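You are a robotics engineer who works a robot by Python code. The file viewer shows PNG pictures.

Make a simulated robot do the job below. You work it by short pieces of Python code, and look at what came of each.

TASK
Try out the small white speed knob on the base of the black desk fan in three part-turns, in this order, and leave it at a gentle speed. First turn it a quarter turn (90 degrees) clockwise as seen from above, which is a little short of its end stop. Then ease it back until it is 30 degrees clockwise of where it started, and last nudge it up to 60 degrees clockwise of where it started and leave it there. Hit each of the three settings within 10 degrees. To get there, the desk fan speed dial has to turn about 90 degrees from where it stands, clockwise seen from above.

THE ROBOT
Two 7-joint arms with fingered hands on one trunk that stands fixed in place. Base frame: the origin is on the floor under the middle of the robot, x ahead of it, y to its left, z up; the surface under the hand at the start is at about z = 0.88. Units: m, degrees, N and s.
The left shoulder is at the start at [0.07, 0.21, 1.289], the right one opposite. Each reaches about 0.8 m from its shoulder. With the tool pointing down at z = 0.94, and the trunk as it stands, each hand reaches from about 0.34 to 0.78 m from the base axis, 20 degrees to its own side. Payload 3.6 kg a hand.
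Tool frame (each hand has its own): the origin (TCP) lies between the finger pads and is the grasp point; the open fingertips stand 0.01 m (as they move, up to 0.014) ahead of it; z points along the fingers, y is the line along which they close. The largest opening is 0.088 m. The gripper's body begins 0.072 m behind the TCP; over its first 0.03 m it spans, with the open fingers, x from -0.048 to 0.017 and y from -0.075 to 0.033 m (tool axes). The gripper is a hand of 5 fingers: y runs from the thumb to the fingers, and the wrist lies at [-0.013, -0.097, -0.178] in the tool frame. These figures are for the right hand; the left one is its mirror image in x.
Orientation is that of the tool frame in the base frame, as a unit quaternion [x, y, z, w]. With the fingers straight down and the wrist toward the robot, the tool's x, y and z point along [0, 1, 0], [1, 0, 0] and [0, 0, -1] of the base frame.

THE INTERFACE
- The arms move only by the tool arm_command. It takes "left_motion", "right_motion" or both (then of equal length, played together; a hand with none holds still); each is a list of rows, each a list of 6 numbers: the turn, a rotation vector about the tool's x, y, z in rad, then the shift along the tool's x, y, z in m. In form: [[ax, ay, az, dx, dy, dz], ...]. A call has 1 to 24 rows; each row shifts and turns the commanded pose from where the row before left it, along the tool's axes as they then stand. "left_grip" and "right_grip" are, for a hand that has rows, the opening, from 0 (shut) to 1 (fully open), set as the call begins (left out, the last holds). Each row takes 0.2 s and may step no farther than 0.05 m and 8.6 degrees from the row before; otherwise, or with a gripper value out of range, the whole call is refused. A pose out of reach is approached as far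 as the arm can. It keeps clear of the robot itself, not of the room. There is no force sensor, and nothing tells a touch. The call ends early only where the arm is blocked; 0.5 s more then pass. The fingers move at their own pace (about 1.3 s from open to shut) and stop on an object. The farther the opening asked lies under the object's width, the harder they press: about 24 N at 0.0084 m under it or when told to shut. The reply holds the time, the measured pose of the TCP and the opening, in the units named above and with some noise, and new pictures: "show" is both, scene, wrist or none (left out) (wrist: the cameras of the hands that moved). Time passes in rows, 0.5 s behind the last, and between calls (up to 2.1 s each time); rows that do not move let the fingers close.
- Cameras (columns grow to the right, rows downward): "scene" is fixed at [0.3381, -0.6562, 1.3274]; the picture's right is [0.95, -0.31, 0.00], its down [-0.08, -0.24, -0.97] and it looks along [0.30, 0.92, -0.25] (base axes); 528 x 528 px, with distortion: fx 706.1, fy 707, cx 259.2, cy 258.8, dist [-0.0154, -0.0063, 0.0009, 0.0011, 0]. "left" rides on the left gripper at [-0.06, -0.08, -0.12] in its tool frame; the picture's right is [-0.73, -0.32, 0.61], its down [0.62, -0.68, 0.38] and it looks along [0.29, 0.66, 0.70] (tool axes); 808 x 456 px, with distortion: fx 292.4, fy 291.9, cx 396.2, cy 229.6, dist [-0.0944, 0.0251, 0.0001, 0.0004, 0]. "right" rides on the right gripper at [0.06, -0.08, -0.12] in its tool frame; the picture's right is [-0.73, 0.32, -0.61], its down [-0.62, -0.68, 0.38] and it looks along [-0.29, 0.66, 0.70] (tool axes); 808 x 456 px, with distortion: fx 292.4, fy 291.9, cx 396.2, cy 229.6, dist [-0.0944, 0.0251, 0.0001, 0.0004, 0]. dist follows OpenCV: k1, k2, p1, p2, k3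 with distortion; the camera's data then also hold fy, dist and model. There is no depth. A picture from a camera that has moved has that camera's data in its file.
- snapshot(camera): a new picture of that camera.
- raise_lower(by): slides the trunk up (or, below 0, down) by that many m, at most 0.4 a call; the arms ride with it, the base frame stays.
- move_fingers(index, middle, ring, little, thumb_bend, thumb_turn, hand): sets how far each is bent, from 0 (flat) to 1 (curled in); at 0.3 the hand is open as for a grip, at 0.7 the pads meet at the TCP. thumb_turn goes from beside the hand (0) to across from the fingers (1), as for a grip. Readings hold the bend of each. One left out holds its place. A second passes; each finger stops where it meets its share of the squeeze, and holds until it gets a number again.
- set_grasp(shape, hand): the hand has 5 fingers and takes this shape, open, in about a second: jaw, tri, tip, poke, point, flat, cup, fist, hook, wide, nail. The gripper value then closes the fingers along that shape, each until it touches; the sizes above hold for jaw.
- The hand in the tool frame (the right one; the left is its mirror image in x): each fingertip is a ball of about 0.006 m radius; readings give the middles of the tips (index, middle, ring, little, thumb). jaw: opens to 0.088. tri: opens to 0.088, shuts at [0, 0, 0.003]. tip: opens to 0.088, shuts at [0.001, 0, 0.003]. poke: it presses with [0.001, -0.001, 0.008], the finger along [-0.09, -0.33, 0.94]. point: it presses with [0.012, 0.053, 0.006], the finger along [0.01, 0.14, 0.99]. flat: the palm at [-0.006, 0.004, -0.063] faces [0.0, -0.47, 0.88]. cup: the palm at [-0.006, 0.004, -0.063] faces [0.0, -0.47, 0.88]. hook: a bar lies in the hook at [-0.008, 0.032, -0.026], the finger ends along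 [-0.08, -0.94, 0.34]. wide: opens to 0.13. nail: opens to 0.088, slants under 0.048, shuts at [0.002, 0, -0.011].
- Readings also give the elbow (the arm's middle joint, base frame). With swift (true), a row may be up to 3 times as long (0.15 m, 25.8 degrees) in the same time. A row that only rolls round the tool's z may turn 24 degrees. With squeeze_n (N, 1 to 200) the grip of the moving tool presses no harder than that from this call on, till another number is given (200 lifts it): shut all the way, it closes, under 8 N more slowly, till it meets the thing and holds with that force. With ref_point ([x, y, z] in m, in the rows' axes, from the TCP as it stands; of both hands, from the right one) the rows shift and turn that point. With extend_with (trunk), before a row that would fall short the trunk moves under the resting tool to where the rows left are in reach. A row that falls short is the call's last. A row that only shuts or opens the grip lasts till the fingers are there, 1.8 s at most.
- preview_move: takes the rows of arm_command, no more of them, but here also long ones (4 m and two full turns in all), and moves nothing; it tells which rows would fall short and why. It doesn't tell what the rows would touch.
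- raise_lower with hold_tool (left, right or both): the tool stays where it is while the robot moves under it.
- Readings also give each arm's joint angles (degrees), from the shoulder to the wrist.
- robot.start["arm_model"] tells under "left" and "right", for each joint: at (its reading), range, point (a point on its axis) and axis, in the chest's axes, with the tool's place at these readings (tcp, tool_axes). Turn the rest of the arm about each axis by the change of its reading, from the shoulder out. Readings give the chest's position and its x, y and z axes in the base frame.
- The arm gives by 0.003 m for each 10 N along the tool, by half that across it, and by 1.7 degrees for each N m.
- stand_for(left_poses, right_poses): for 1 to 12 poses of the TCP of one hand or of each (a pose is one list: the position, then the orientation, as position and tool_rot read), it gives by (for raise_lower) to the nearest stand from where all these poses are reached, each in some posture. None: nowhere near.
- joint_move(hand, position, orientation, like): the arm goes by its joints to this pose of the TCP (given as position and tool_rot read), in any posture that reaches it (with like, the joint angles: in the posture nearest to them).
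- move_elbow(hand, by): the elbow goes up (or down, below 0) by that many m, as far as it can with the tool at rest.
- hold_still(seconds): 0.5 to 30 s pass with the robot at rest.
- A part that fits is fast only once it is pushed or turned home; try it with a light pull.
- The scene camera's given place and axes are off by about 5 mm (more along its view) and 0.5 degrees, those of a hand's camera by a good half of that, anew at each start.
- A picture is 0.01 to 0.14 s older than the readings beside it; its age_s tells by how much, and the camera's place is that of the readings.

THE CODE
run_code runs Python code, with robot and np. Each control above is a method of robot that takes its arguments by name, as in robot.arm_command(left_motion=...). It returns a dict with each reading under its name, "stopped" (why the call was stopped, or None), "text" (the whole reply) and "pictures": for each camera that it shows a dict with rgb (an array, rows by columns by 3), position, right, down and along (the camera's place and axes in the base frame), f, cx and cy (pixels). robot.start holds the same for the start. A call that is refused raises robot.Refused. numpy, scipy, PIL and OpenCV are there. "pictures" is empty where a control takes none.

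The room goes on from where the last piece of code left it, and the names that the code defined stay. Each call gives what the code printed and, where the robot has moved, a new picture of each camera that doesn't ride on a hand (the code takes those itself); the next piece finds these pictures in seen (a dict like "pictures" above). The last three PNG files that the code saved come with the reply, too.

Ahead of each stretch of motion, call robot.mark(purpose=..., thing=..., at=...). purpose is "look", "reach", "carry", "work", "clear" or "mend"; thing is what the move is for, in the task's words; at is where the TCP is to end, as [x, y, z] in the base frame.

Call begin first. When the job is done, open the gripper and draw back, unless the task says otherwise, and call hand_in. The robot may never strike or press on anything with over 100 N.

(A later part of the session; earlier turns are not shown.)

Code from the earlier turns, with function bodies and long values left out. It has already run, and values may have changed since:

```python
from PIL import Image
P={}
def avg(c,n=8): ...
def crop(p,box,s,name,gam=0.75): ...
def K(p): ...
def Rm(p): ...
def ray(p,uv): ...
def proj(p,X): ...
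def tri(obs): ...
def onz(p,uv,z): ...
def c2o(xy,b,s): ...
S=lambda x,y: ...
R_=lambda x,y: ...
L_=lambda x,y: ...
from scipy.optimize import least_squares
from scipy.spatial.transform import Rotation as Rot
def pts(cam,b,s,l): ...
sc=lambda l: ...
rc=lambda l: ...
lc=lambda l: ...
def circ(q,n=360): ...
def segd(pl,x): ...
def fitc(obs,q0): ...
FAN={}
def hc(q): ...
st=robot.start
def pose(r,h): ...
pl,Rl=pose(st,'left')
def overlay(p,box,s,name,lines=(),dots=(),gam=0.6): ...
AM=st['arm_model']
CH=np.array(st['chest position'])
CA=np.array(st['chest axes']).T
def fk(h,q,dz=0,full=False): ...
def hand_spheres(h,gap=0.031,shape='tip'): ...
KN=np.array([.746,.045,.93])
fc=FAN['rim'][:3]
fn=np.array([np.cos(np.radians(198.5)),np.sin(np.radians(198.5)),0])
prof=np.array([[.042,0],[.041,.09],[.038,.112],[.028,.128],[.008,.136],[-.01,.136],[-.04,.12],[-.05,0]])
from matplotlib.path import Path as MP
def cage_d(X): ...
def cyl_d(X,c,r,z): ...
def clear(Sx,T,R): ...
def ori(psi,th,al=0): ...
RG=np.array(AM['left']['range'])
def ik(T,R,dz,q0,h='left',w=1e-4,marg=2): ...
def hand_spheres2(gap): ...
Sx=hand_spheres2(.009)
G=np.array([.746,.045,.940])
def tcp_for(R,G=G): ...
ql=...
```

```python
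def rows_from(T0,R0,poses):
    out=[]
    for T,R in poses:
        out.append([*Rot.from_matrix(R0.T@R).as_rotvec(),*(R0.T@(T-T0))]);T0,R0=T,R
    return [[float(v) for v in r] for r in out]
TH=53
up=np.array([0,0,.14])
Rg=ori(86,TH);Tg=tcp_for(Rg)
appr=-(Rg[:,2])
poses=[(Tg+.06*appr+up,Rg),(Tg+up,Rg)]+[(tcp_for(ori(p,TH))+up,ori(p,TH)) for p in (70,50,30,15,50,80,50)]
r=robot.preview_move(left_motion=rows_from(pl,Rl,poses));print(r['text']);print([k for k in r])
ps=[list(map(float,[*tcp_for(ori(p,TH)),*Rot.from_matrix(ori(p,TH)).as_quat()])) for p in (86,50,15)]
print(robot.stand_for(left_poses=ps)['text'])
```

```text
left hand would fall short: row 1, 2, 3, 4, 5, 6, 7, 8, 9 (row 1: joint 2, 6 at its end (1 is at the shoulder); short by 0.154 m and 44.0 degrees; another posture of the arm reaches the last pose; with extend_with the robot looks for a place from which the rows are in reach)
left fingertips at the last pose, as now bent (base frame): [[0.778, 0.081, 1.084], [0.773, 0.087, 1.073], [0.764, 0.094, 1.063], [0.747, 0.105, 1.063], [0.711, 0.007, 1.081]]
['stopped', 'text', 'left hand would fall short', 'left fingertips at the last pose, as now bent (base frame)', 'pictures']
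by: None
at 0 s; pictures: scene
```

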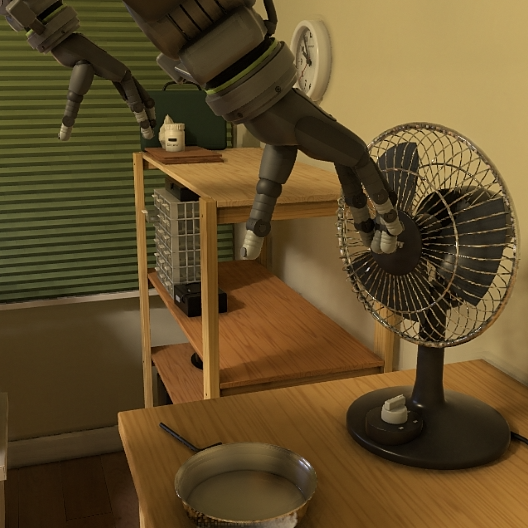

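```python
def PQ(T,R): return [float(v) for v in [*T,*Rot.from_matrix(R).as_quat()]]
import time
t0=time.time()
for th in [45,55,65]:
    print(th,[(p,robot.stand_for(left_poses=[PQ(tcp_for(ori(p,th)),ori(p,th))])['by']) for p in (-10,0,15,30,50,60,70,75,80,85,90)])
print(time.time()-t0)
```

```text
45 [(-10, None), (0, None), (15, -0.2), (30, -0.2), (50, -0.2), (60, -0.2), (70, -0.2), (75, -0.2), (80, None), (85, None), (90, None)]
55 [(-10, None), (0, None), (15, -0.2), (30, -0.2), (50, -0.2), (60, -0.2), (70, -0.2), (75, -0.2), (80, -0.2), (85, None), (90, None)]
65 [(-10, None), (0, None), (15, -0.3), (30, -0.3), (50, -0.3), (60, -0.3), (70, -0.3), (75, -0.3), (80, -0.3), (85, -0.3), (90, None)]
4.557357311248779
at 0 s; pictures: scene
```

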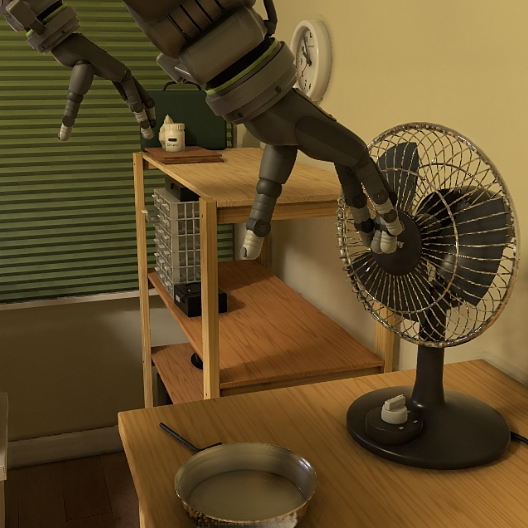

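```python
def probe(T,R,dz):
    r=robot.preview_move(left_motion=rows_from(pl,Rl,[(T-[0,0,dz],R)]));s=str(r.get('left hand would fall short'))
    return 'Y' if 'another posture' in s else ('ok' if s in('None','[]','none') else 'n')
for th in [50,55,60]:
  for dz in [-.14,-.2]:
    print(th,dz,[(p,probe(tcp_for(ori(p,th)),ori(p,th),dz)) for p in (-10,0,10,80,85,90,95)])
for p in (0,15,80,85):
    R=ori(p,55);W=tcp_for(R)+R@[.013,-.097,-.178];print(p,W,np.linalg.norm(W-[.07,.21,1.089]))
```

```text
50 -0.14 [(-10, 'n'), (0, 'Y'), (10, 'Y'), (80, 'Y'), (85, 'Y'), (90, 'Y'), (95, 'n')]
50 -0.2 [(-10, 'n'), (0, 'Y'), (10, 'Y'), (80, 'Y'), (85, 'Y'), (90, 'Y'), (95, 'n')]
55 -0.14 [(-10, 'n'), (0, 'Y'), (10, 'Y'), (80, 'Y'), (85, 'Y'), (90, 'Y'), (95, 'n')]
55 -0.2 [(-10, 'n'), (0, 'Y'), (10, 'Y'), (80, 'Y'), (85, 'Y'), (90, 'Y'), (95, 'Y')]
60 -0.14 [(-10, 'n'), (0, 'Y'), (10, 'Y'), (80, 'Y'), (85, 'Y'), (90, 'Y'), (95, 'n')]
60 -0.2 [(-10, 'n'), (0, 'Y'), (10, 'Y'), (80, 'Y'), (85, 'Y'), (90, 'Y'), (95, 'Y')]
0 [0.649  0.2013 1.0323] 0.5818299251186274
15 [0.6119 0.1709 1.0323] 0.5462097857485233
80 [ 0.5752 -0.0234  1.0323] 0.5594100833863247
85 [ 0.5818 -0.038   1.0323] 0.5715785055053028
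at 0 s; pictures: scene
```

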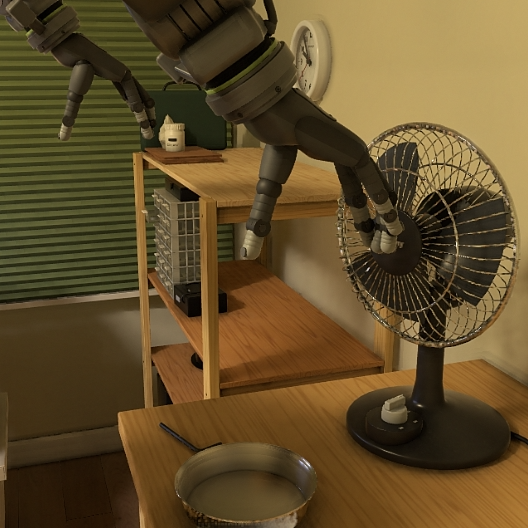

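```python
def ikc(T,R,dz,q0,wc=2e-4):
    # IK that keeps away from limits
    def res(q):
        t,r=fk('left',q,dz);m=np.minimum(q-RG[:,0],RG[:,1]-q)
        return np.r_[(t-T),.15*Rot.from_matrix(R.T@r).as_rotvec(),1e-4*np.radians(q-q0),wc*np.exp(-m/6)*3]
    s=least_squares(res,np.clip(np.array(q0,float),RG[:,0]+.1,RG[:,1]-.1),bounds=(RG[:,0],RG[:,1]),x_scale=30,max_nfev=150);return s.x,np.linalg.norm(s.fun[:6])
TH=55
for dz in [-.15,-.18]:
  for q0 in ([66,-17,-43,28,-30,-79,150],[60,-21,-20,40,130,76,-45]):
    q=np.array(q0,float);print(dz)
    for p in (88,80,65,50,35,20,5):
        R=ori(p,TH);q,e=ikc(tcp_for(R),R,dz,q);print('  ',p,q.round(0),round(e*1000,2),fk('left',q,dz,True)[2][3].round(3))
```

```text
-0.15
   88 [ 61. -19. -27.  36. -45. -77. 142.] 0.01 [0.333 0.099 1.024]
   80 [ 54. -15. -26.  50. -42. -74. 132.] 0.0 [0.323 0.118 0.99 ]
   65 [ 49.  -7. -29.  64. -28. -66. 117.] 0.0 [0.315 0.16  0.96 ]
   50 [ 48.   1. -30.  69. -10. -58. 103.] 0.0 [0.314 0.2   0.952]
   35 [ 50.   8. -32.  69.  12. -49.  86.] 0.0 [0.319 0.235 0.961]
   20 [ 54.  11. -32.  61.  39. -43.  60.] 0.0 [0.329 0.252 0.979]
   5 [ 60.   7. -24.  44.  63. -48.  24.] 0.0 [0.348 0.236 1.009]
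-0.15
   88 [ 61. -19. -27.  36. 135.  77. -38.] 0.01 [0.333 0.098 1.024]
   80 [ 54. -15. -26.  50. 138.  74. -48.] 0.0 [0.323 0.118 0.99 ]
   65 [ 48.  -9. -24.  64. 149.  65. -65.] 0.0 [0.311 0.149 0.957]
   50 [ 43. -15.  -6.  69. 157.  53. -97.] 0.0 [0.292 0.129 0.942]
   35 [  46.  -23.   13.   68.  164.   50. -128.] 13.7 [0.294 0.096 0.961]
   20 [  71.  -23.   61.   43.  164.   57. -172.] 27.65 [0.351 0.114 1.059]
   5 [  74.  -19.   60.   36.  164.   62. -172.] 32.68 [0.36  0.134 1.071]
-0.18
   88 [ 61. -20. -21.  40. -49. -79. 137.] 0.01 [0.332 0.094 0.998]
   80 [ 55. -17. -22.  52. -44. -75. 127.] 0.0 [0.324 0.111 0.967]
   65 [ 50.  -9. -25.  66. -29. -69. 112.] 0.0 [0.318 0.15  0.937]
   50 [ 49.  -1. -26.  71. -10. -61.  99.] 0.0 [0.318 0.191 0.929]
   35 [ 51.   5. -27.  71.  11. -53.  82.] 0.0 [0.323 0.225 0.935]
   20 [ 54.   8. -26.  63.  36. -49.  58.] 0.0 [0.333 0.242 0.952]
   5 [ 61.   6. -20.  47.  58. -52.  27.] 0.0 [0.35  0.234 0.984]
-0.18
   88 [ 61. -20. -21.  40. 131.  79. -43.] 0.01 [0.332 0.093 0.998]
   80 [ 55. -17. -22.  52. 136.  75. -53.] 0.0 [0.324 0.111 0.967]
   65 [ 50. -10. -22.  66. 149.  68. -69.] 0.0 [0.315 0.144 0.936]
   50 [ 45. -16.  -5.  71. 157.  57. -99.] 0.0 [0.299 0.125 0.922]
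   35 [  48.  -23.   12.   70.  164.   54. -127.] 13.15 [0.3   0.096 0.94 ]
   20 [  74.  -23.   62.   44.  164.   61. -172.] 28.33 [0.354 0.114 1.042]
   5 [  75.  -22.   60.   42.  164.   66. -172.] 29.1 [0.358 0.12  1.047]
at 0 s; pictures: none, as the robot has not moved
```

```python
DZ=-.15
qs=np.array(st['left_joint angles'])
Rp=ori(86,TH);Tp=tcp_for(Rp)-.075*Rp[:,2]
qp,e=ikc(Tp,Rp,DZ,np.array([61,-19,-27,36,-45,-77,142.]));print(Tp,qp.round(0),e)
So=hand_spheres('left',.088,'jaw')
for t in np.linspace(0,1,13):
    q=qs+(qp-qs)*t;T,R,ps=fk('left',q,DZ,True)
    print(round(t,2),T.round(3),'elb',ps[3].round(2),'wr',ps[5].round(2),{k:round(float(v),3) for k,v in clear(So,T,R).items() if k in('cage','tin','table')})
# shelf position
print('shelf leg',tri([(P['scene'],np.array([208,198.])),(P['left'],np.array([400,400.]))]))
for uv in [(208,198),(138,153)]:
    o,d=ray(P['scene'],uv);print([(o+d*s).round(2) for s in (1.0,1.3,1.6,2.0)])
```

```text
[0.6817 0.0495 0.9839] [ 42. -23. -16.  73. -59. -81. 119.] 0.005794996897849543
0.0 [0.43  0.214 1.117] elb [0.14 0.44 1.33] wr [0.33 0.23 1.29] {'cage': 0.221, 'tin': 0.248, 'table': 0.227}
0.08 [0.474 0.285 1.15 ] elb [0.12 0.48 1.28] wr [0.34 0.29 1.3 ] {'cage': 0.211, 'tin': 0.318, 'table': 0.251}
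0.17 [0.502 0.364 1.163] elb [0.1  0.51 1.22] wr [0.34 0.36 1.29] {'cage': 0.258, 'tin': 0.366, 'table': 0.258}
0.25 [0.519 0.439 1.15 ] elb [0.1  0.52 1.15] wr [0.35 0.42 1.26] {'cage': 0.314, 'tin': 0.409, 'table': 0.244}
0.33 [0.532 0.499 1.112] elb [0.1  0.51 1.09] wr [0.36 0.45 1.21] {'cage': 0.338, 'tin': 0.438, 'table': 0.208}
0.42 [0.545 0.533 1.055] elb [0.12 0.49 1.02] wr [0.38 0.47 1.15] {'cage': 0.339, 'tin': 0.446, 'table': 0.156}
0.5 [0.565 0.535 0.991] elb [0.14 0.46 0.97] wr [0.41 0.46 1.1 ] {'cage': 0.323, 'tin': 0.406, 'table': 0.092}
0.58 [0.59  0.506 0.931] elb [0.17 0.41 0.93] wr [0.44 0.42 1.04] {'cage': 0.287, 'tin': 0.348, 'table': 0.028}
0.67 [0.62  0.447 0.887] elb [0.21 0.35 0.9 ] wr [0.48 0.36 1.01] {'cage': 0.232, 'tin': 0.273, 'table': -0.019}
0.75 [0.65  0.364 0.867] elb [0.24 0.29 0.89] wr [0.51 0.28 0.99] {'cage': 0.162, 'tin': 0.186, 'table': -0.04}
0.83 [0.675 0.266 0.876] elb [0.26 0.22 0.9 ] wr [0.53 0.18 0.99] {'cage': 0.088, 'tin': 0.096, 'table': -0.032}
0.92 [0.688 0.159 0.915] elb [0.28 0.15 0.92] wr [0.54 0.07 1.02] {'cage': 0.069, 'tin': 0.049, 'table': 0.006}
1.0 [0.683 0.051 0.983] elb [0.28 0.08 0.95] wr [ 0.52 -0.03  1.07] {'cage': 0.051, 'tin': 0.068, 'table': 0.073}
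shelf leg (array([0.4939, 0.3001, 1.1575]), [array([-59.3,   6.2]), array([-17.1, -88.9])])
[array([0.58, 0.3 , 1.16]), array([0.65, 0.59, 1.11]), array([0.72, 0.87, 1.06]), array([0.82, 1.26, 1.  ])]
[array([0.49, 0.33, 1.22]), array([0.53, 0.62, 1.19]), array([0.58, 0.92, 1.16]), array([0.63, 1.31, 1.12])]
at 0 s; pictures: none, as the robot has not moved
```

```python
print('shelf feet',onz(P['left'],(503,360),0),onz(P['left'],(463,293),0))
def dev(qa,qb,dz):
    Ts=np.array([fk('left',qa+(qb-qa)*t,dz)[0] for t in np.linspace(0,1,15)])
    return max(segd(Ts[[0,-1]],x) for x in Ts),min(Ts[0,2],Ts[-1,2])-Ts[:,2].min(),Ts
out=[]
for T in [(.55,.2,1.2),(.6,.15,1.2),(.55,.3,1.22),(.6,.25,1.2),(.5,.25,1.22),(.6,.2,1.25)]:
  for psi,th in [(10,20),(30,30),(40,55),(65,55)]:
    R=ori(psi,th)
    for q0 in ([60,50,-70,90,30,-60,100],[50,15,-35,80,0,-60,100]):
        q,e=ikc(np.array(T),R,0,np.array(q0,float),wc=1e-4)
        d,s,Ts=dev(qs,q,0)
        if e<1e-3: print(T,psi,th,q.round(0),round(d,3),round(s,3))
```

```text
shelf feet [0.631  0.5374 0.    ] [1.0036 0.5454 0.    ]
(0.55, 0.2, 1.2) 10 20 [ 92.  60. -79. 112.  70. -69.  72.] 0.152 0.003
(0.55, 0.2, 1.2) 10 20 [ 87.  60. -73. 112.  69. -71.  71.] 0.152 0.004
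(0.55, 0.2, 1.2) 30 30 [ 96.  62. -86. 119.  59. -70. 103.] 0.151 0.006
(0.55, 0.2, 1.2) 30 30 [ 92.  62. -81. 119.  58. -72. 102.] 0.151 0.006
(0.55, 0.2, 1.2) 40 55 [ 62.  67. -58. 129.  35. -63. 126.] 0.14 0.003
(0.55, 0.2, 1.2) 40 55 [ 45.  60. -37. 129.  34. -69. 117.] 0.131 0.005
(0.6, 0.15, 1.2) 10 20 [ 93.  47. -81. 100.  68. -69.  73.] 0.168 0.012
(0.6, 0.15, 1.2) 10 20 [ 89.  47. -76. 100.  66. -71.  72.] 0.17 0.012
(0.6, 0.15, 1.2) 30 30 [ 97.  49. -89. 107.  57. -70. 105.] 0.165 0.015
(0.6, 0.15, 1.2) 30 30 [ 94.  49. -84. 107.  56. -72. 103.] 0.166 0.015
(0.6, 0.15, 1.2) 40 55 [ 68.  53. -63. 118.  31. -67. 126.] 0.168 0.013
(0.6, 0.15, 1.2) 40 55 [ 58.  49. -50. 118.  29. -70. 118.] 0.167 0.015
(0.55, 0.3, 1.22) 10 20 [ 86.  70. -68. 105.  79. -69.  52.] 0.132 0.002
(0.55, 0.3, 1.22) 10 20 [ 80.  69. -60. 105.  77. -71.  52.] 0.131 0.001
(0.55, 0.3, 1.22) 30 30 [ 82.  73. -66. 113.  67. -68.  82.] 0.125 0.001
(0.55, 0.3, 1.22) 30 30 [ 74.  72. -56. 113.  65. -71.  81.] 0.122 0.0
(0.55, 0.3, 1.22) 40 55 [ 66.  83. -60. 122.  51. -45. 113.] 0.1 0.0
(0.55, 0.3, 1.22) 40 55 [ 24.  61.  -4. 122.  49. -65.  93.] 0.076 0.0
(0.55, 0.3, 1.22) 65 55 [102.  74. -99. 129.  33. -74. 149.] 0.135 0.019
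(0.55, 0.3, 1.22) 65 55 [ 95.  75. -91. 129.  32. -76. 147.] 0.133 0.016
(0.6, 0.25, 1.2) 10 20 [ 85.  58. -71.  97.  73. -68.  56.] 0.168 0.006
(0.6, 0.25, 1.2) 10 20 [ 80.  57. -63.  97.  70. -71.  55.] 0.169 0.005
(0.6, 0.25, 1.2) 30 30 [ 84.  61. -72. 106.  60. -68.  87.] 0.162 0.005
(0.6, 0.25, 1.2) 30 30 [ 78.  60. -64. 106.  58. -71.  85.] 0.163 0.005
(0.6, 0.25, 1.2) 40 55 [ 63.  67. -57. 115.  41. -52. 115.] 0.144 0.0
(0.6, 0.25, 1.2) 40 55 [ 38.  53. -23. 115.  39. -65.  98.] 0.134 0.0
(0.6, 0.25, 1.2) 65 55 [ 107.   59. -109.  120.   31.  -74.  159.] 0.167 0.032
(0.6, 0.25, 1.2) 65 55 [ 104.   59. -106.  120.   31.  -75.  157.] 0.168 0.031
(0.5, 0.25, 1.22) 10 20 [ 93.  73. -75. 120.  77. -70.  66.] 0.13 0.001
(0.5, 0.25, 1.22) 10 20 [ 87.  73. -68. 120.  76. -72.  66.] 0.128 0.001
(0.5, 0.25, 1.22) 30 30 [ 96.  75. -80. 128.  65. -71.  96.] 0.129 0.002
(0.5, 0.25, 1.22) 30 30 [ 89.  75. -73. 128.  64. -73.  95.] 0.126 0.002
(0.5, 0.25, 1.22) 40 55 [ 66.  85. -60. 137.  43. -54. 126.] 0.102 0.0
(0.5, 0.25, 1.22) 40 55 [ 22.  70.  -9. 137.  44. -66. 111.] 0.067 0.0
(0.5, 0.25, 1.22) 65 55 [ 135.   65. -135.  142.   35.  -80.  169.] 0.133 0.035
(0.5, 0.25, 1.22) 65 55 [ 135.   65. -134.  142.   35.  -80.  169.] 0.133 0.035
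(0.6, 0.2, 1.25) 10 20 [101.  52. -82.  96.  77. -70.  64.] 0.171 0.025
(0.6, 0.2, 1.25) 10 20 [ 97.  52. -78.  96.  75. -72.  63.] 0.173 0.024
(0.6, 0.2, 1.25) 30 30 [103.  54. -87. 105.  66. -70.  95.] 0.166 0.026
(0.6, 0.2, 1.25) 30 30 [100.  54. -83. 105.  65. -72.  94.] 0.168 0.025
(0.6, 0.2, 1.25) 40 55 [ 72.  60. -58. 117.  43. -64. 117.] 0.157 0.015
(0.6, 0.2, 1.25) 40 55 [ 62.  55. -44. 117.  41. -70. 111.] 0.155 0.016
(0.6, 0.2, 1.25) 65 55 [ 123.   47. -120.  118.   43.  -76.  165.] 0.158 0.058
(0.6, 0.2, 1.25) 65 55 [ 123.   48. -119.  118.   43.  -76.  165.] 0.158 0.058
at 0 s; pictures: none, as the robot has not moved
```

```python
Tw=np.array([.58,.19,1.19]);Rw=ori(42,55)
qw,e=ikc(Tw,Rw,0,np.array([45,50,-35,120,30,-68,112.]),wc=5e-5);print(qw.round(0),e,dev(qs,qw,0)[:2])
robot.mark(purpose='reach',thing='speed knob of the desk fan',at=[.70,.048,.97])
r=robot.set_grasp(shape='tip',hand='left');print(r['left_bend'],r['left_fingertips'])
r=robot.joint_move(hand='left',position=Tw.tolist(),orientation=Rot.from_matrix(Rw).as_quat().tolist(),like=qw.tolist());print(r['text'])
if not r['stopped']:
    r=robot.raise_lower(by=-.15);print(r['text'])
P1={c:avg(c,4) for c in ['left','right']}
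Image.fromarray(P1['left']['rgb'].astype(np.uint8)).save('l1.png');Image.fromarray(P1['right']['rgb'].astype(np.uint8)).save('r1.png')
```

```text
[ 48.  54. -40. 123.  29. -70. 116.] 7.166080258700705e-08 (np.float64(0.1507187713132739), np.float64(0.007340617383539083))
[0.3, 0.9, 0.92, 0.92, 0.33, 0.97] [[-0.0007, 0.0491, 0.002], [0.0072, -0.0034, -0.036], [0.0206, -0.006, -0.0421], [0.03, -0.0066, -0.0471], [0.0003, -0.0497, 0.0016]]
time_s: 3.9
left_position: [0.581, 0.1895, 1.1899]
left_tool_rot: [0.361, 0.811, -0.186, 0.421]
left_opening: 0.0881
left_shape: tip
left_bend: [0.3, 0.93, 0.95, 0.96, 0.3, 0.97]
left_fingertips: [[0.0002, 0.0485, 0.0032], [0.0077, -0.0037, -0.0398], [0.0209, -0.0054, -0.0462], [0.0304, -0.0072, -0.0521], [0.0003, -0.0497, 0.0016]]
left_joint angles: [61.6, 60.5, -57.6, 123.5, 31.3, -65.4, 125.5]
left_elbow: [0.2291, 0.4665, 1.2193]
right_position: [0.5384, -0.1804, 1.2093]
right_tool_rot: [0.708, 0.707, -0.001, 0.0]
right_opening: 0.0878
right_shape: jaw
right_bend: [0.3, 0.3, 0.3, 0.3, 0.3, 0.97]
right_fingertips: [[0.005, 0.0489, 0.0013], [-0.0089, 0.0498, 0.0034], [-0.0231, 0.0495, -0.0004], [-0.0361, 0.0481, -0.0159], [0.0001, -0.0498, 0.001]]
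right_joint angles: [-36.1, 142.0, 39.5, 112.0, 88.2, -48.4, 68.7]
right_elbow: [0.2366, -0.3844, 1.4792]
trunk travel left (down, up): [-0.825, 0.115]
chest position: [0.003, 0.0006, 1.2868]
chest axes: [[1.0, -0.0001, -0.0027], [0.0001, 1.0, -0.0003], [0.0027, 0.0003, 1.0]]
time_s: 6.4
left_position: [0.5796, 0.1901, 1.0393]
left_tool_rot: [0.361, 0.811, -0.186, 0.421]
left_opening: 0.0881
left_shape: tip
left_bend: [0.3, 0.93, 0.95, 0.96, 0.3, 0.97]
left_fingertips: [[0.0002, 0.0485, 0.0032], [0.0077, -0.0037, -0.0398], [0.0209, -0.0054, -0.0462], [0.0304, -0.0072, -0.0521], [0.0003, -0.0497, 0.0016]]
left_joint angles: [61.8, 60.7, -58.7, 123.6, 30.6, -64.9, 126.3]
left_elbow: [0.2274, 0.4645, 1.0744]
right_position: [0.539, -0.1811, 1.0589]
right_tool_rot: [0.708, 0.707, -0.001, 0.0]
right_opening: 0.0878
right_shape: jaw
right_bend: [0.3, 0.3, 0.3, 0.3, 0.3, 0.97]
right_fingertips: [[0.005, 0.0489, 0.0013], [-0.0089, 0.0498, 0.0034], [-0.0231, 0.0495, -0.0004], [-0.0361, 0.0481, -0.0159], [0.0001, -0.0498, 0.001]]
right_joint angles: [-36.3, 142.0, 39.1, 112.2, 87.6, -47.8, 69.2]
right_elbow: [0.2367, -0.3843, 1.33]
trunk travel left (down, up): [-0.675, 0.265]
chest position: [0.0033, 0.0005, 1.1424]
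chest axes: [[1.0, 0.0, -0.0026], [0.0, 1.0, -0.0003], [0.0026, 0.0003, 1.0]]
at 6 s; pictures: scene, l1.png, r1.png
```

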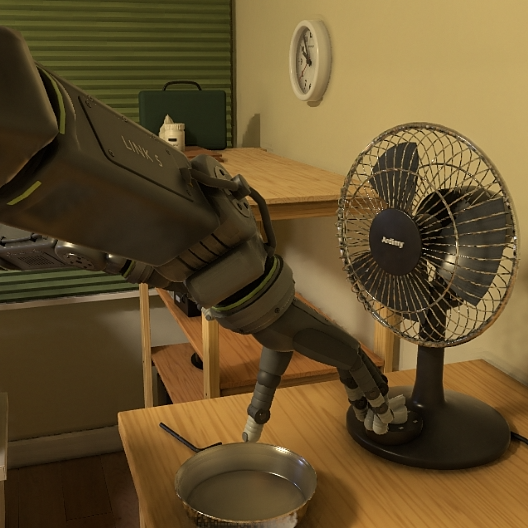

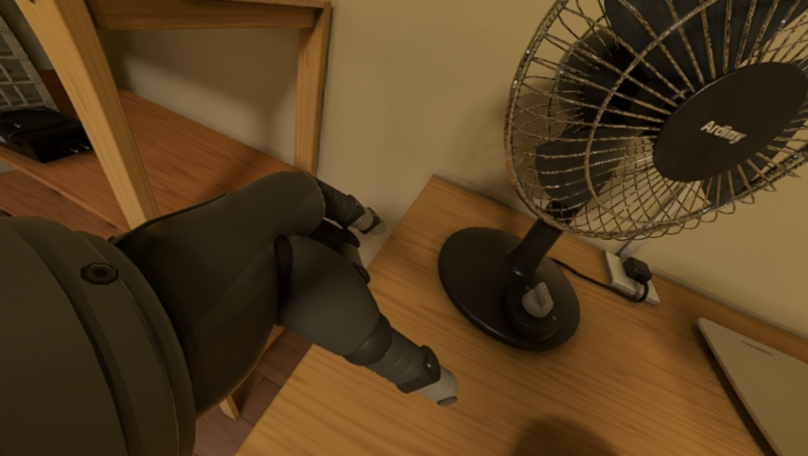

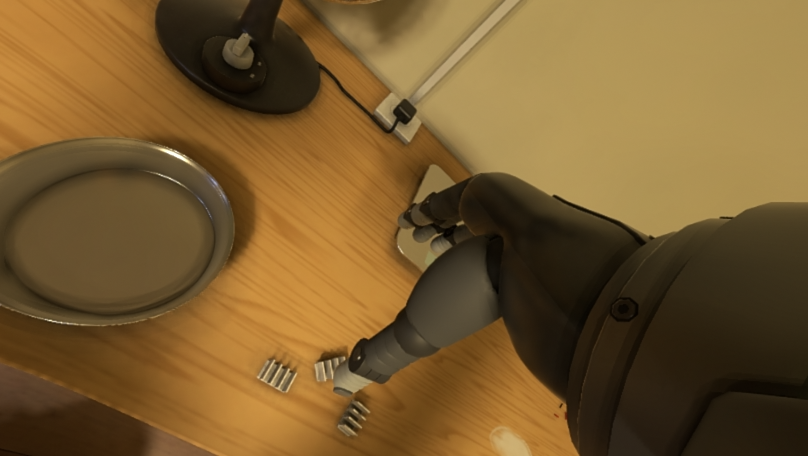

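```python
cur=r;Tc,Rc=pose(cur,'left')
def interp(T0,R0,T1,R1,n):
    rv=Rot.from_matrix(R0.T@R1).as_rotvec()
    return [(T0+(T1-T0)*t,R0@Rot.from_rotvec(rv*t).as_matrix()) for t in np.linspace(0,1,n+1)[1:]]
def gp(p,th=None,G_=None):
    R=ori(p,TH if th is None else th);return tcp_for(R,G if G_ is None else G_),R
Rp=ori(70,TH);Tp=tcp_for(Rp)-.05*Rp[:,2]
poses=interp(Tc,Rc,Tp,Rp,6)+interp(Tp,Rp,*gp(88),4)+[gp(p) for p in (80,65,50,35,20,5,30,55,80,50)]
print(robot.preview_move(left_motion=rows_from(Tc,Rc,poses))['text'])
P1={c:avg(c,8) for c in ['left','right']}
crop(P1['left'],(498,262,578,342),12,'l1.png',.6);crop(P1['right'],(195,15,275,95),12,'r1.png',.7)
```

```text
every row is in reach
left fingertips at the last pose, as now bent (base frame): [[0.777, 0.083, 0.941], [0.714, 0.068, 0.959], [0.702, 0.074, 0.952], [0.693, 0.08, 0.947], [0.713, 0.008, 0.942]]
at 6 s; pictures: scene, l1.png, r1.png
```

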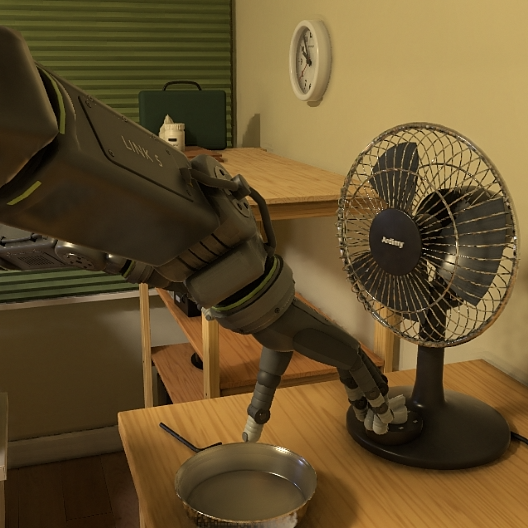

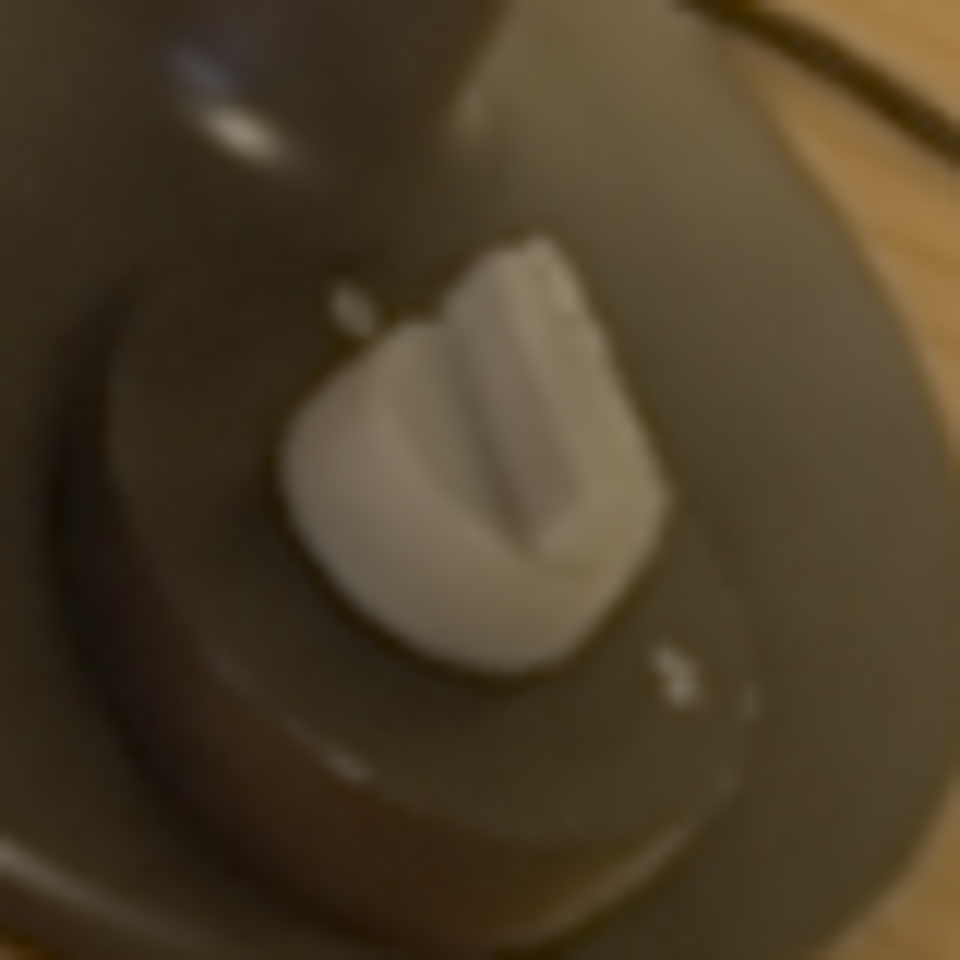

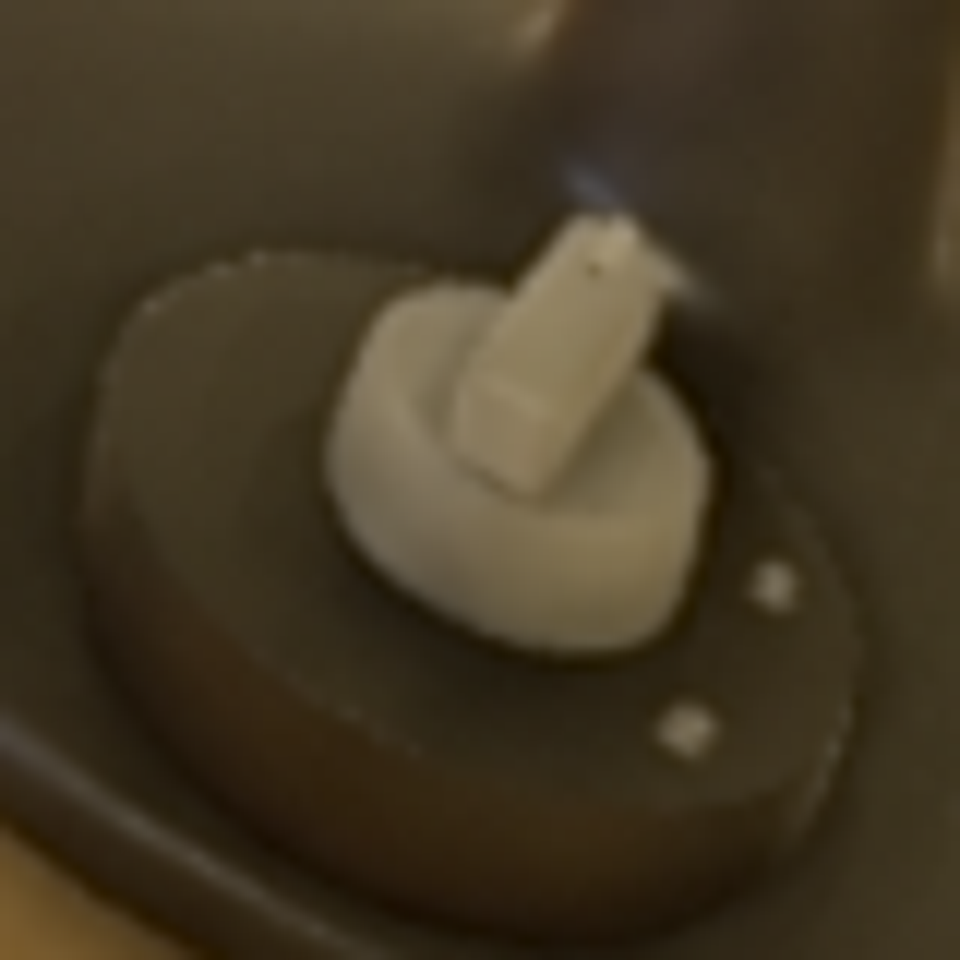

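```python
Rp=ori(82,TH);Tp=tcp_for(Rp)-.042*Rp[:,2]
# smooth path: eased, bowed a little toward the robot to keep off the cage
n=10;rv=Rot.from_matrix(Rc.T@Rp).as_rotvec();Tm=np.array([.62,.075,1.02])
poses=[]
for t in np.linspace(0,1,n+1)[1:]:
    s=.5*t+.5*(3*t*t-2*t**3)
    poses.append(((1-s)**2*Tc+2*s*(1-s)*Tm+s*s*Tp,Rc@Rot.from_rotvec(rv*s).as_matrix()))
print([round(float(clear(hand_spheres2(.088),*p)['cage']),3) for p in poses],[round(float(clear(hand_spheres2(.088),*p)['tin']),3) for p in poses])
rows=rows_from(Tc,Rc,poses)
pv=robot.preview_move(left_motion=rows)['text'];print(pv)
if 'every row' in pv:
    robot.mark(purpose='reach',thing='speed knob of the desk fan',at=Tp.tolist())
    cur=robot.arm_command(left_motion=rows,left_grip=0.36);print(cur['text'])
    P2={c:avg(c,8) for c in ['left','scene']}
    crop(P2['left'],(0,0,808,456),1,'l2f.png',.7)
    u=proj(P2['left'],G)[0].astype(int);print(u)
    crop(P2['left'],(u[0]-80,u[1]-70,u[0]+60,u[1]+70),7,'l2.png',.55)
    crop(P2['scene'],(320,340,440,460),8,'s2.png',.7)
```

```text
[0.104, 0.093, 0.083, 0.073, 0.063, 0.056, 0.051, 0.048, 0.044, 0.042] [0.138, 0.124, 0.109, 0.097, 0.087, 0.08, 0.073, 0.067, 0.065, 0.062]
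left hand would fall short: row 6, 7, 8, 9, 10 (row 6: joint 6, 7 at its end (1 is at the shoulder); short by 0.016 m and 4.0 degrees; the last pose is in reach with the trunk moved by 0.05 m; with extend_with the robot looks for a place from which the rows are in reach)
left fingertips at the last pose, as now bent (base frame): [[0.718, 0.098, 0.965], [0.672, 0.052, 0.983], [0.659, 0.051, 0.975], [0.649, 0.051, 0.971], [0.703, 0.0, 0.966]]
at 6 s; pictures: scene
```

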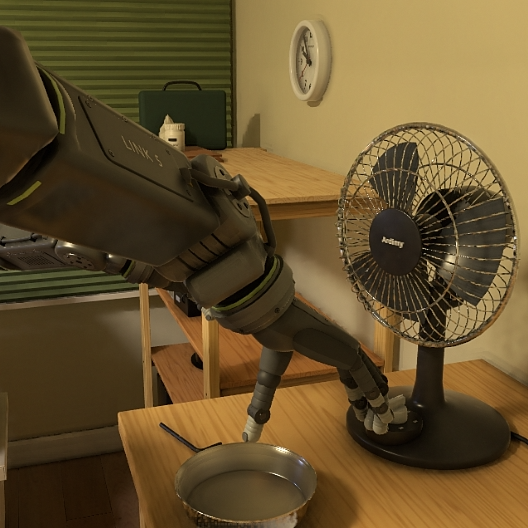

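```python
Rp=ori(72,TH);Tp=tcp_for(Rp)-.042*Rp[:,2]
n=9;rv=Rot.from_matrix(Rc.T@Rp).as_rotvec();Tm=np.array([.645,.11,1.0])
poses=[]
for t in np.linspace(0,1,n+1)[1:]:
    s=.5*t+.5*(3*t*t-2*t**3)
    poses.append(((1-s)**2*Tc+2*s*(1-s)*Tm+s*s*Tp,Rc@Rot.from_rotvec(rv*s).as_matrix()))
print([round(float(clear(hand_spheres2(.088),*p)['cage']),3) for p in poses])
rows=rows_from(Tc,Rc,poses)
rest=interp(Tp,Rp,*gp(88),4)+[gp(p) for p in (80,65,50,35,20,5,30,55,80,50)]
pv=robot.preview_move(left_motion=rows_from(Tc,Rc,poses+rest))['text'];print(pv)
if 'every row' in pv:
    robot.mark(purpose='reach',thing='speed knob of the desk fan',at=Tp.tolist())
    cur=robot.arm_command(left_motion=rows,left_grip=0.36);print(cur['text'])
    P2={c:avg(c,8) for c in ['left','scene']}
    crop(P2['left'],(0,0,808,456),1,'l2f.png',.7)
    u=proj(P2['left'],G)[0].astype(int);print(u)
    crop(P2['left'],(u[0]-80,u[1]-70,u[0]+60,u[1]+70),7,'l2.png',.55)
    crop(P2['scene'],(320,340,440,460),8,'s2.png',.7)
```

```text
[0.103, 0.091, 0.079, 0.067, 0.058, 0.05, 0.043, 0.04, 0.038]
every row is in reach
left fingertips at the last pose, as now bent (base frame): [[0.777, 0.083, 0.941], [0.713, 0.068, 0.959], [0.702, 0.074, 0.952], [0.693, 0.08, 0.947], [0.712, 0.007, 0.942]]
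time_s: 9.7
left_position: [0.7114, 0.0554, 0.9657]
left_tool_rot: [0.139, 0.875, -0.073, 0.457]
left_opening: 0.0308
left_shape: tip
left_bend: [0.56, 0.93, 0.95, 0.96, 0.57, 1.0]
left_fingertips: [[0.0004, 0.0219, 0.0034], [0.0073, -0.0036, -0.0389], [0.0207, -0.0048, -0.0462], [0.03, -0.0071, -0.0518], [0.0002, -0.0232, 0.0032]]
left_joint angles: [87.9, 12.7, -102.8, 75.1, 27.2, -81.2, 168.1]
left_elbow: [0.3779, 0.2479, 1.1275]
right_position: [0.5392, -0.1815, 1.0586]
right_tool_rot: [0.708, 0.707, -0.001, 0.0]
right_opening: 0.0878
right_shape: jaw
right_bend: [0.3, 0.3, 0.3, 0.3, 0.3, 0.97]
right_fingertips: [[0.005, 0.0489, 0.0013], [-0.0089, 0.0498, 0.0034], [-0.0231, 0.0495, -0.0004], [-0.0361, 0.0481, -0.0159], [0.0001, -0.0498, 0.001]]
right_joint angles: [-36.5, 142.0, 39.1, 112.4, 87.2, -47.8, 69.6]
right_elbow: [0.2373, -0.3799, 1.3322]
left joints allow a turn about the tool's z of: [160.0, -10.0]
trunk travel left (down, up): [-0.675, 0.265]
chest position: [0.0045, -0.0008, 1.1437]
chest axes: [[1.0, 0.0, -0.0033], [0.0, 1.0, 0.0007], [0.0033, -0.0007, 1.0]]
[444 302]
at 10 s; pictures: scene, l2f.png, l2.png, s2.png
```

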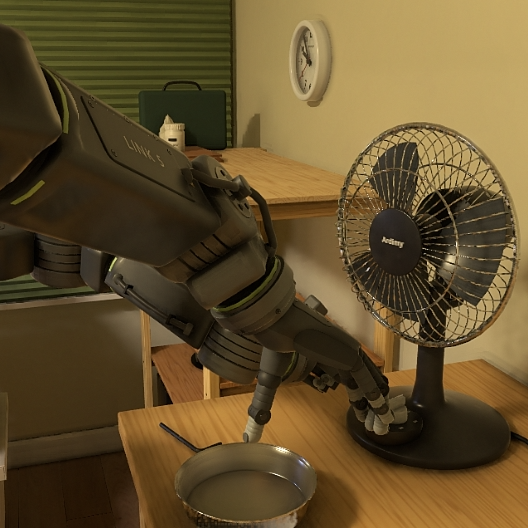

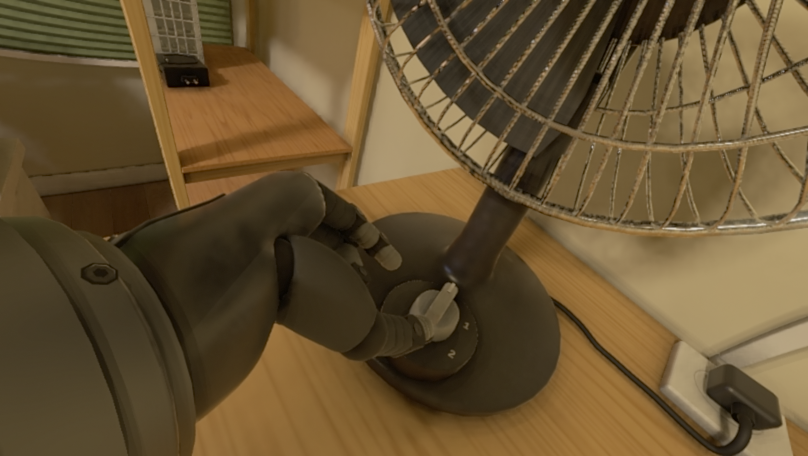

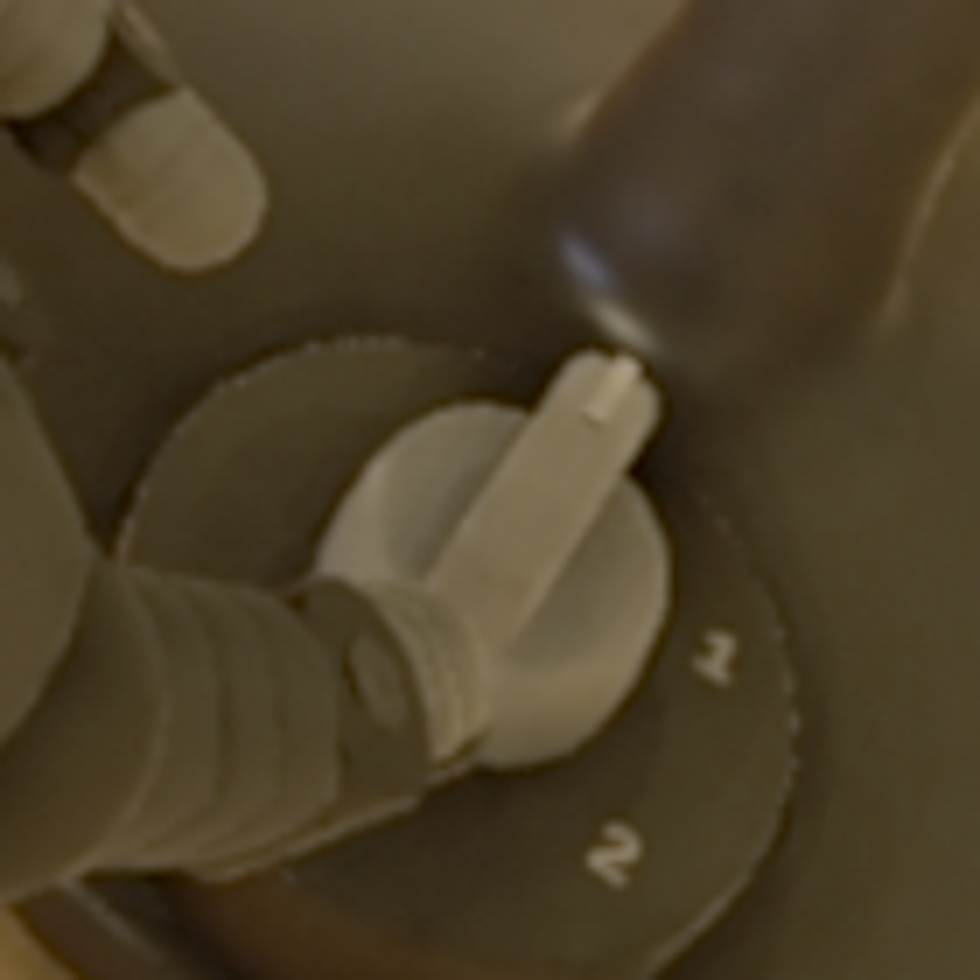

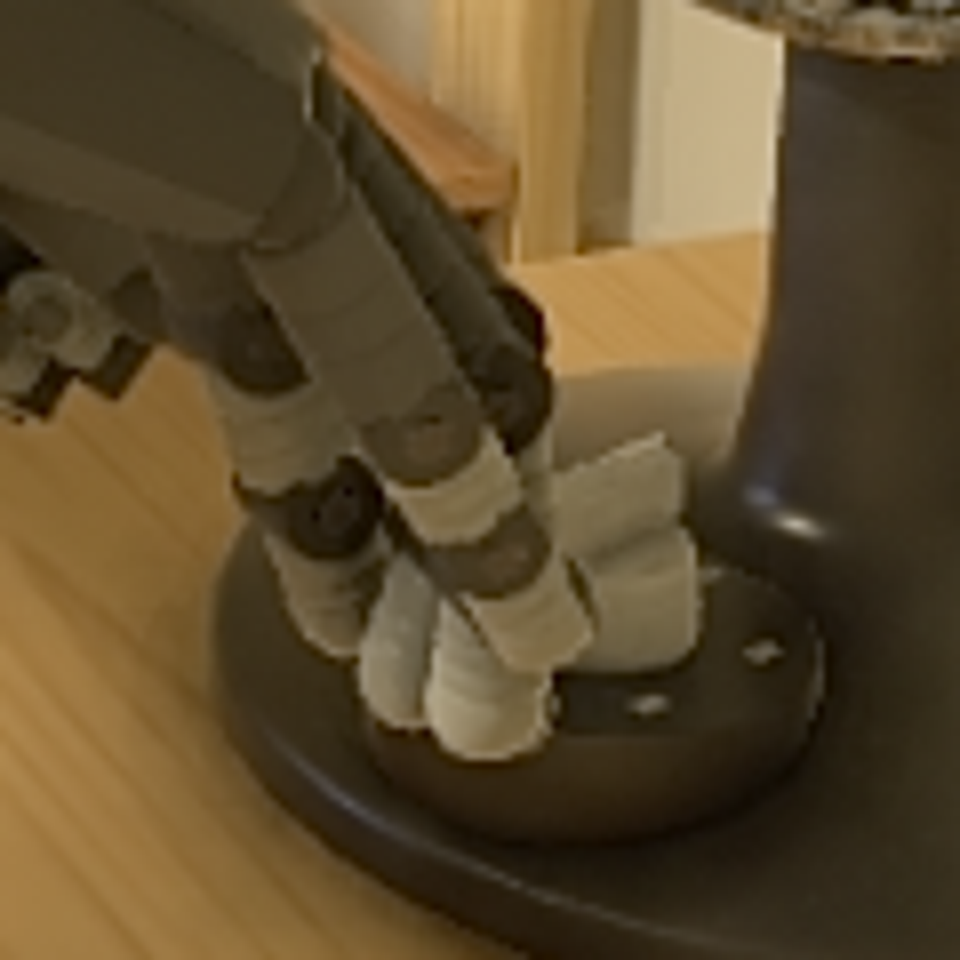

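```python
cur2=cur
T2,R2=pose(cur2,'left')
tips2=T2+np.array(cur2['left_fingertips'])[[0,4]]@R2.T
def ballring(p,c,r=.006):
    d=c-p['position'];d/=np.linalg.norm(d);u=np.cross(d,[0,0,1]);u/=np.linalg.norm(u);v=np.cross(d,u);t=np.linspace(0,2*np.pi,40)
    return c+r*(np.outer(np.cos(t),u)+np.outer(np.sin(t),v))
overlay(P2['left'],(364,232,504,372),7,'a.png',[(ballring(P2['left'],c),'red') for c in tips2],gam=.55)
T1,R1=pose(r,'left');tips1=T1+np.array(r['left_fingertips'])[[0,4]]@R1.T
a=overlay(P1['left'],(345,195,405,255),10,'b.png',[(ballring(P1['left'],c),'red') for c in tips1],gam=.55)
b=overlay(P1['left'],(410,355,470,415),10,'b.png',[(ballring(P1['left'],c),'red') for c in tips1],gam=.55)
im=Image.new('RGB',(1200,600));im.paste(a,(0,0));im.paste(b,(600,0));im.save('b.png')
Tr,Rr_=pose(cur2,'right');tr=Tr+np.array(cur2['right_fingertips'])@Rr_.T
overlay(P2['scene'],(230,370,410,460),6,'c.png',[(ballring(P2['scene'],c),'red') for c in tr],gam=.55)
```

```text
at 10 s; pictures: a.png, b.png, c.png
```

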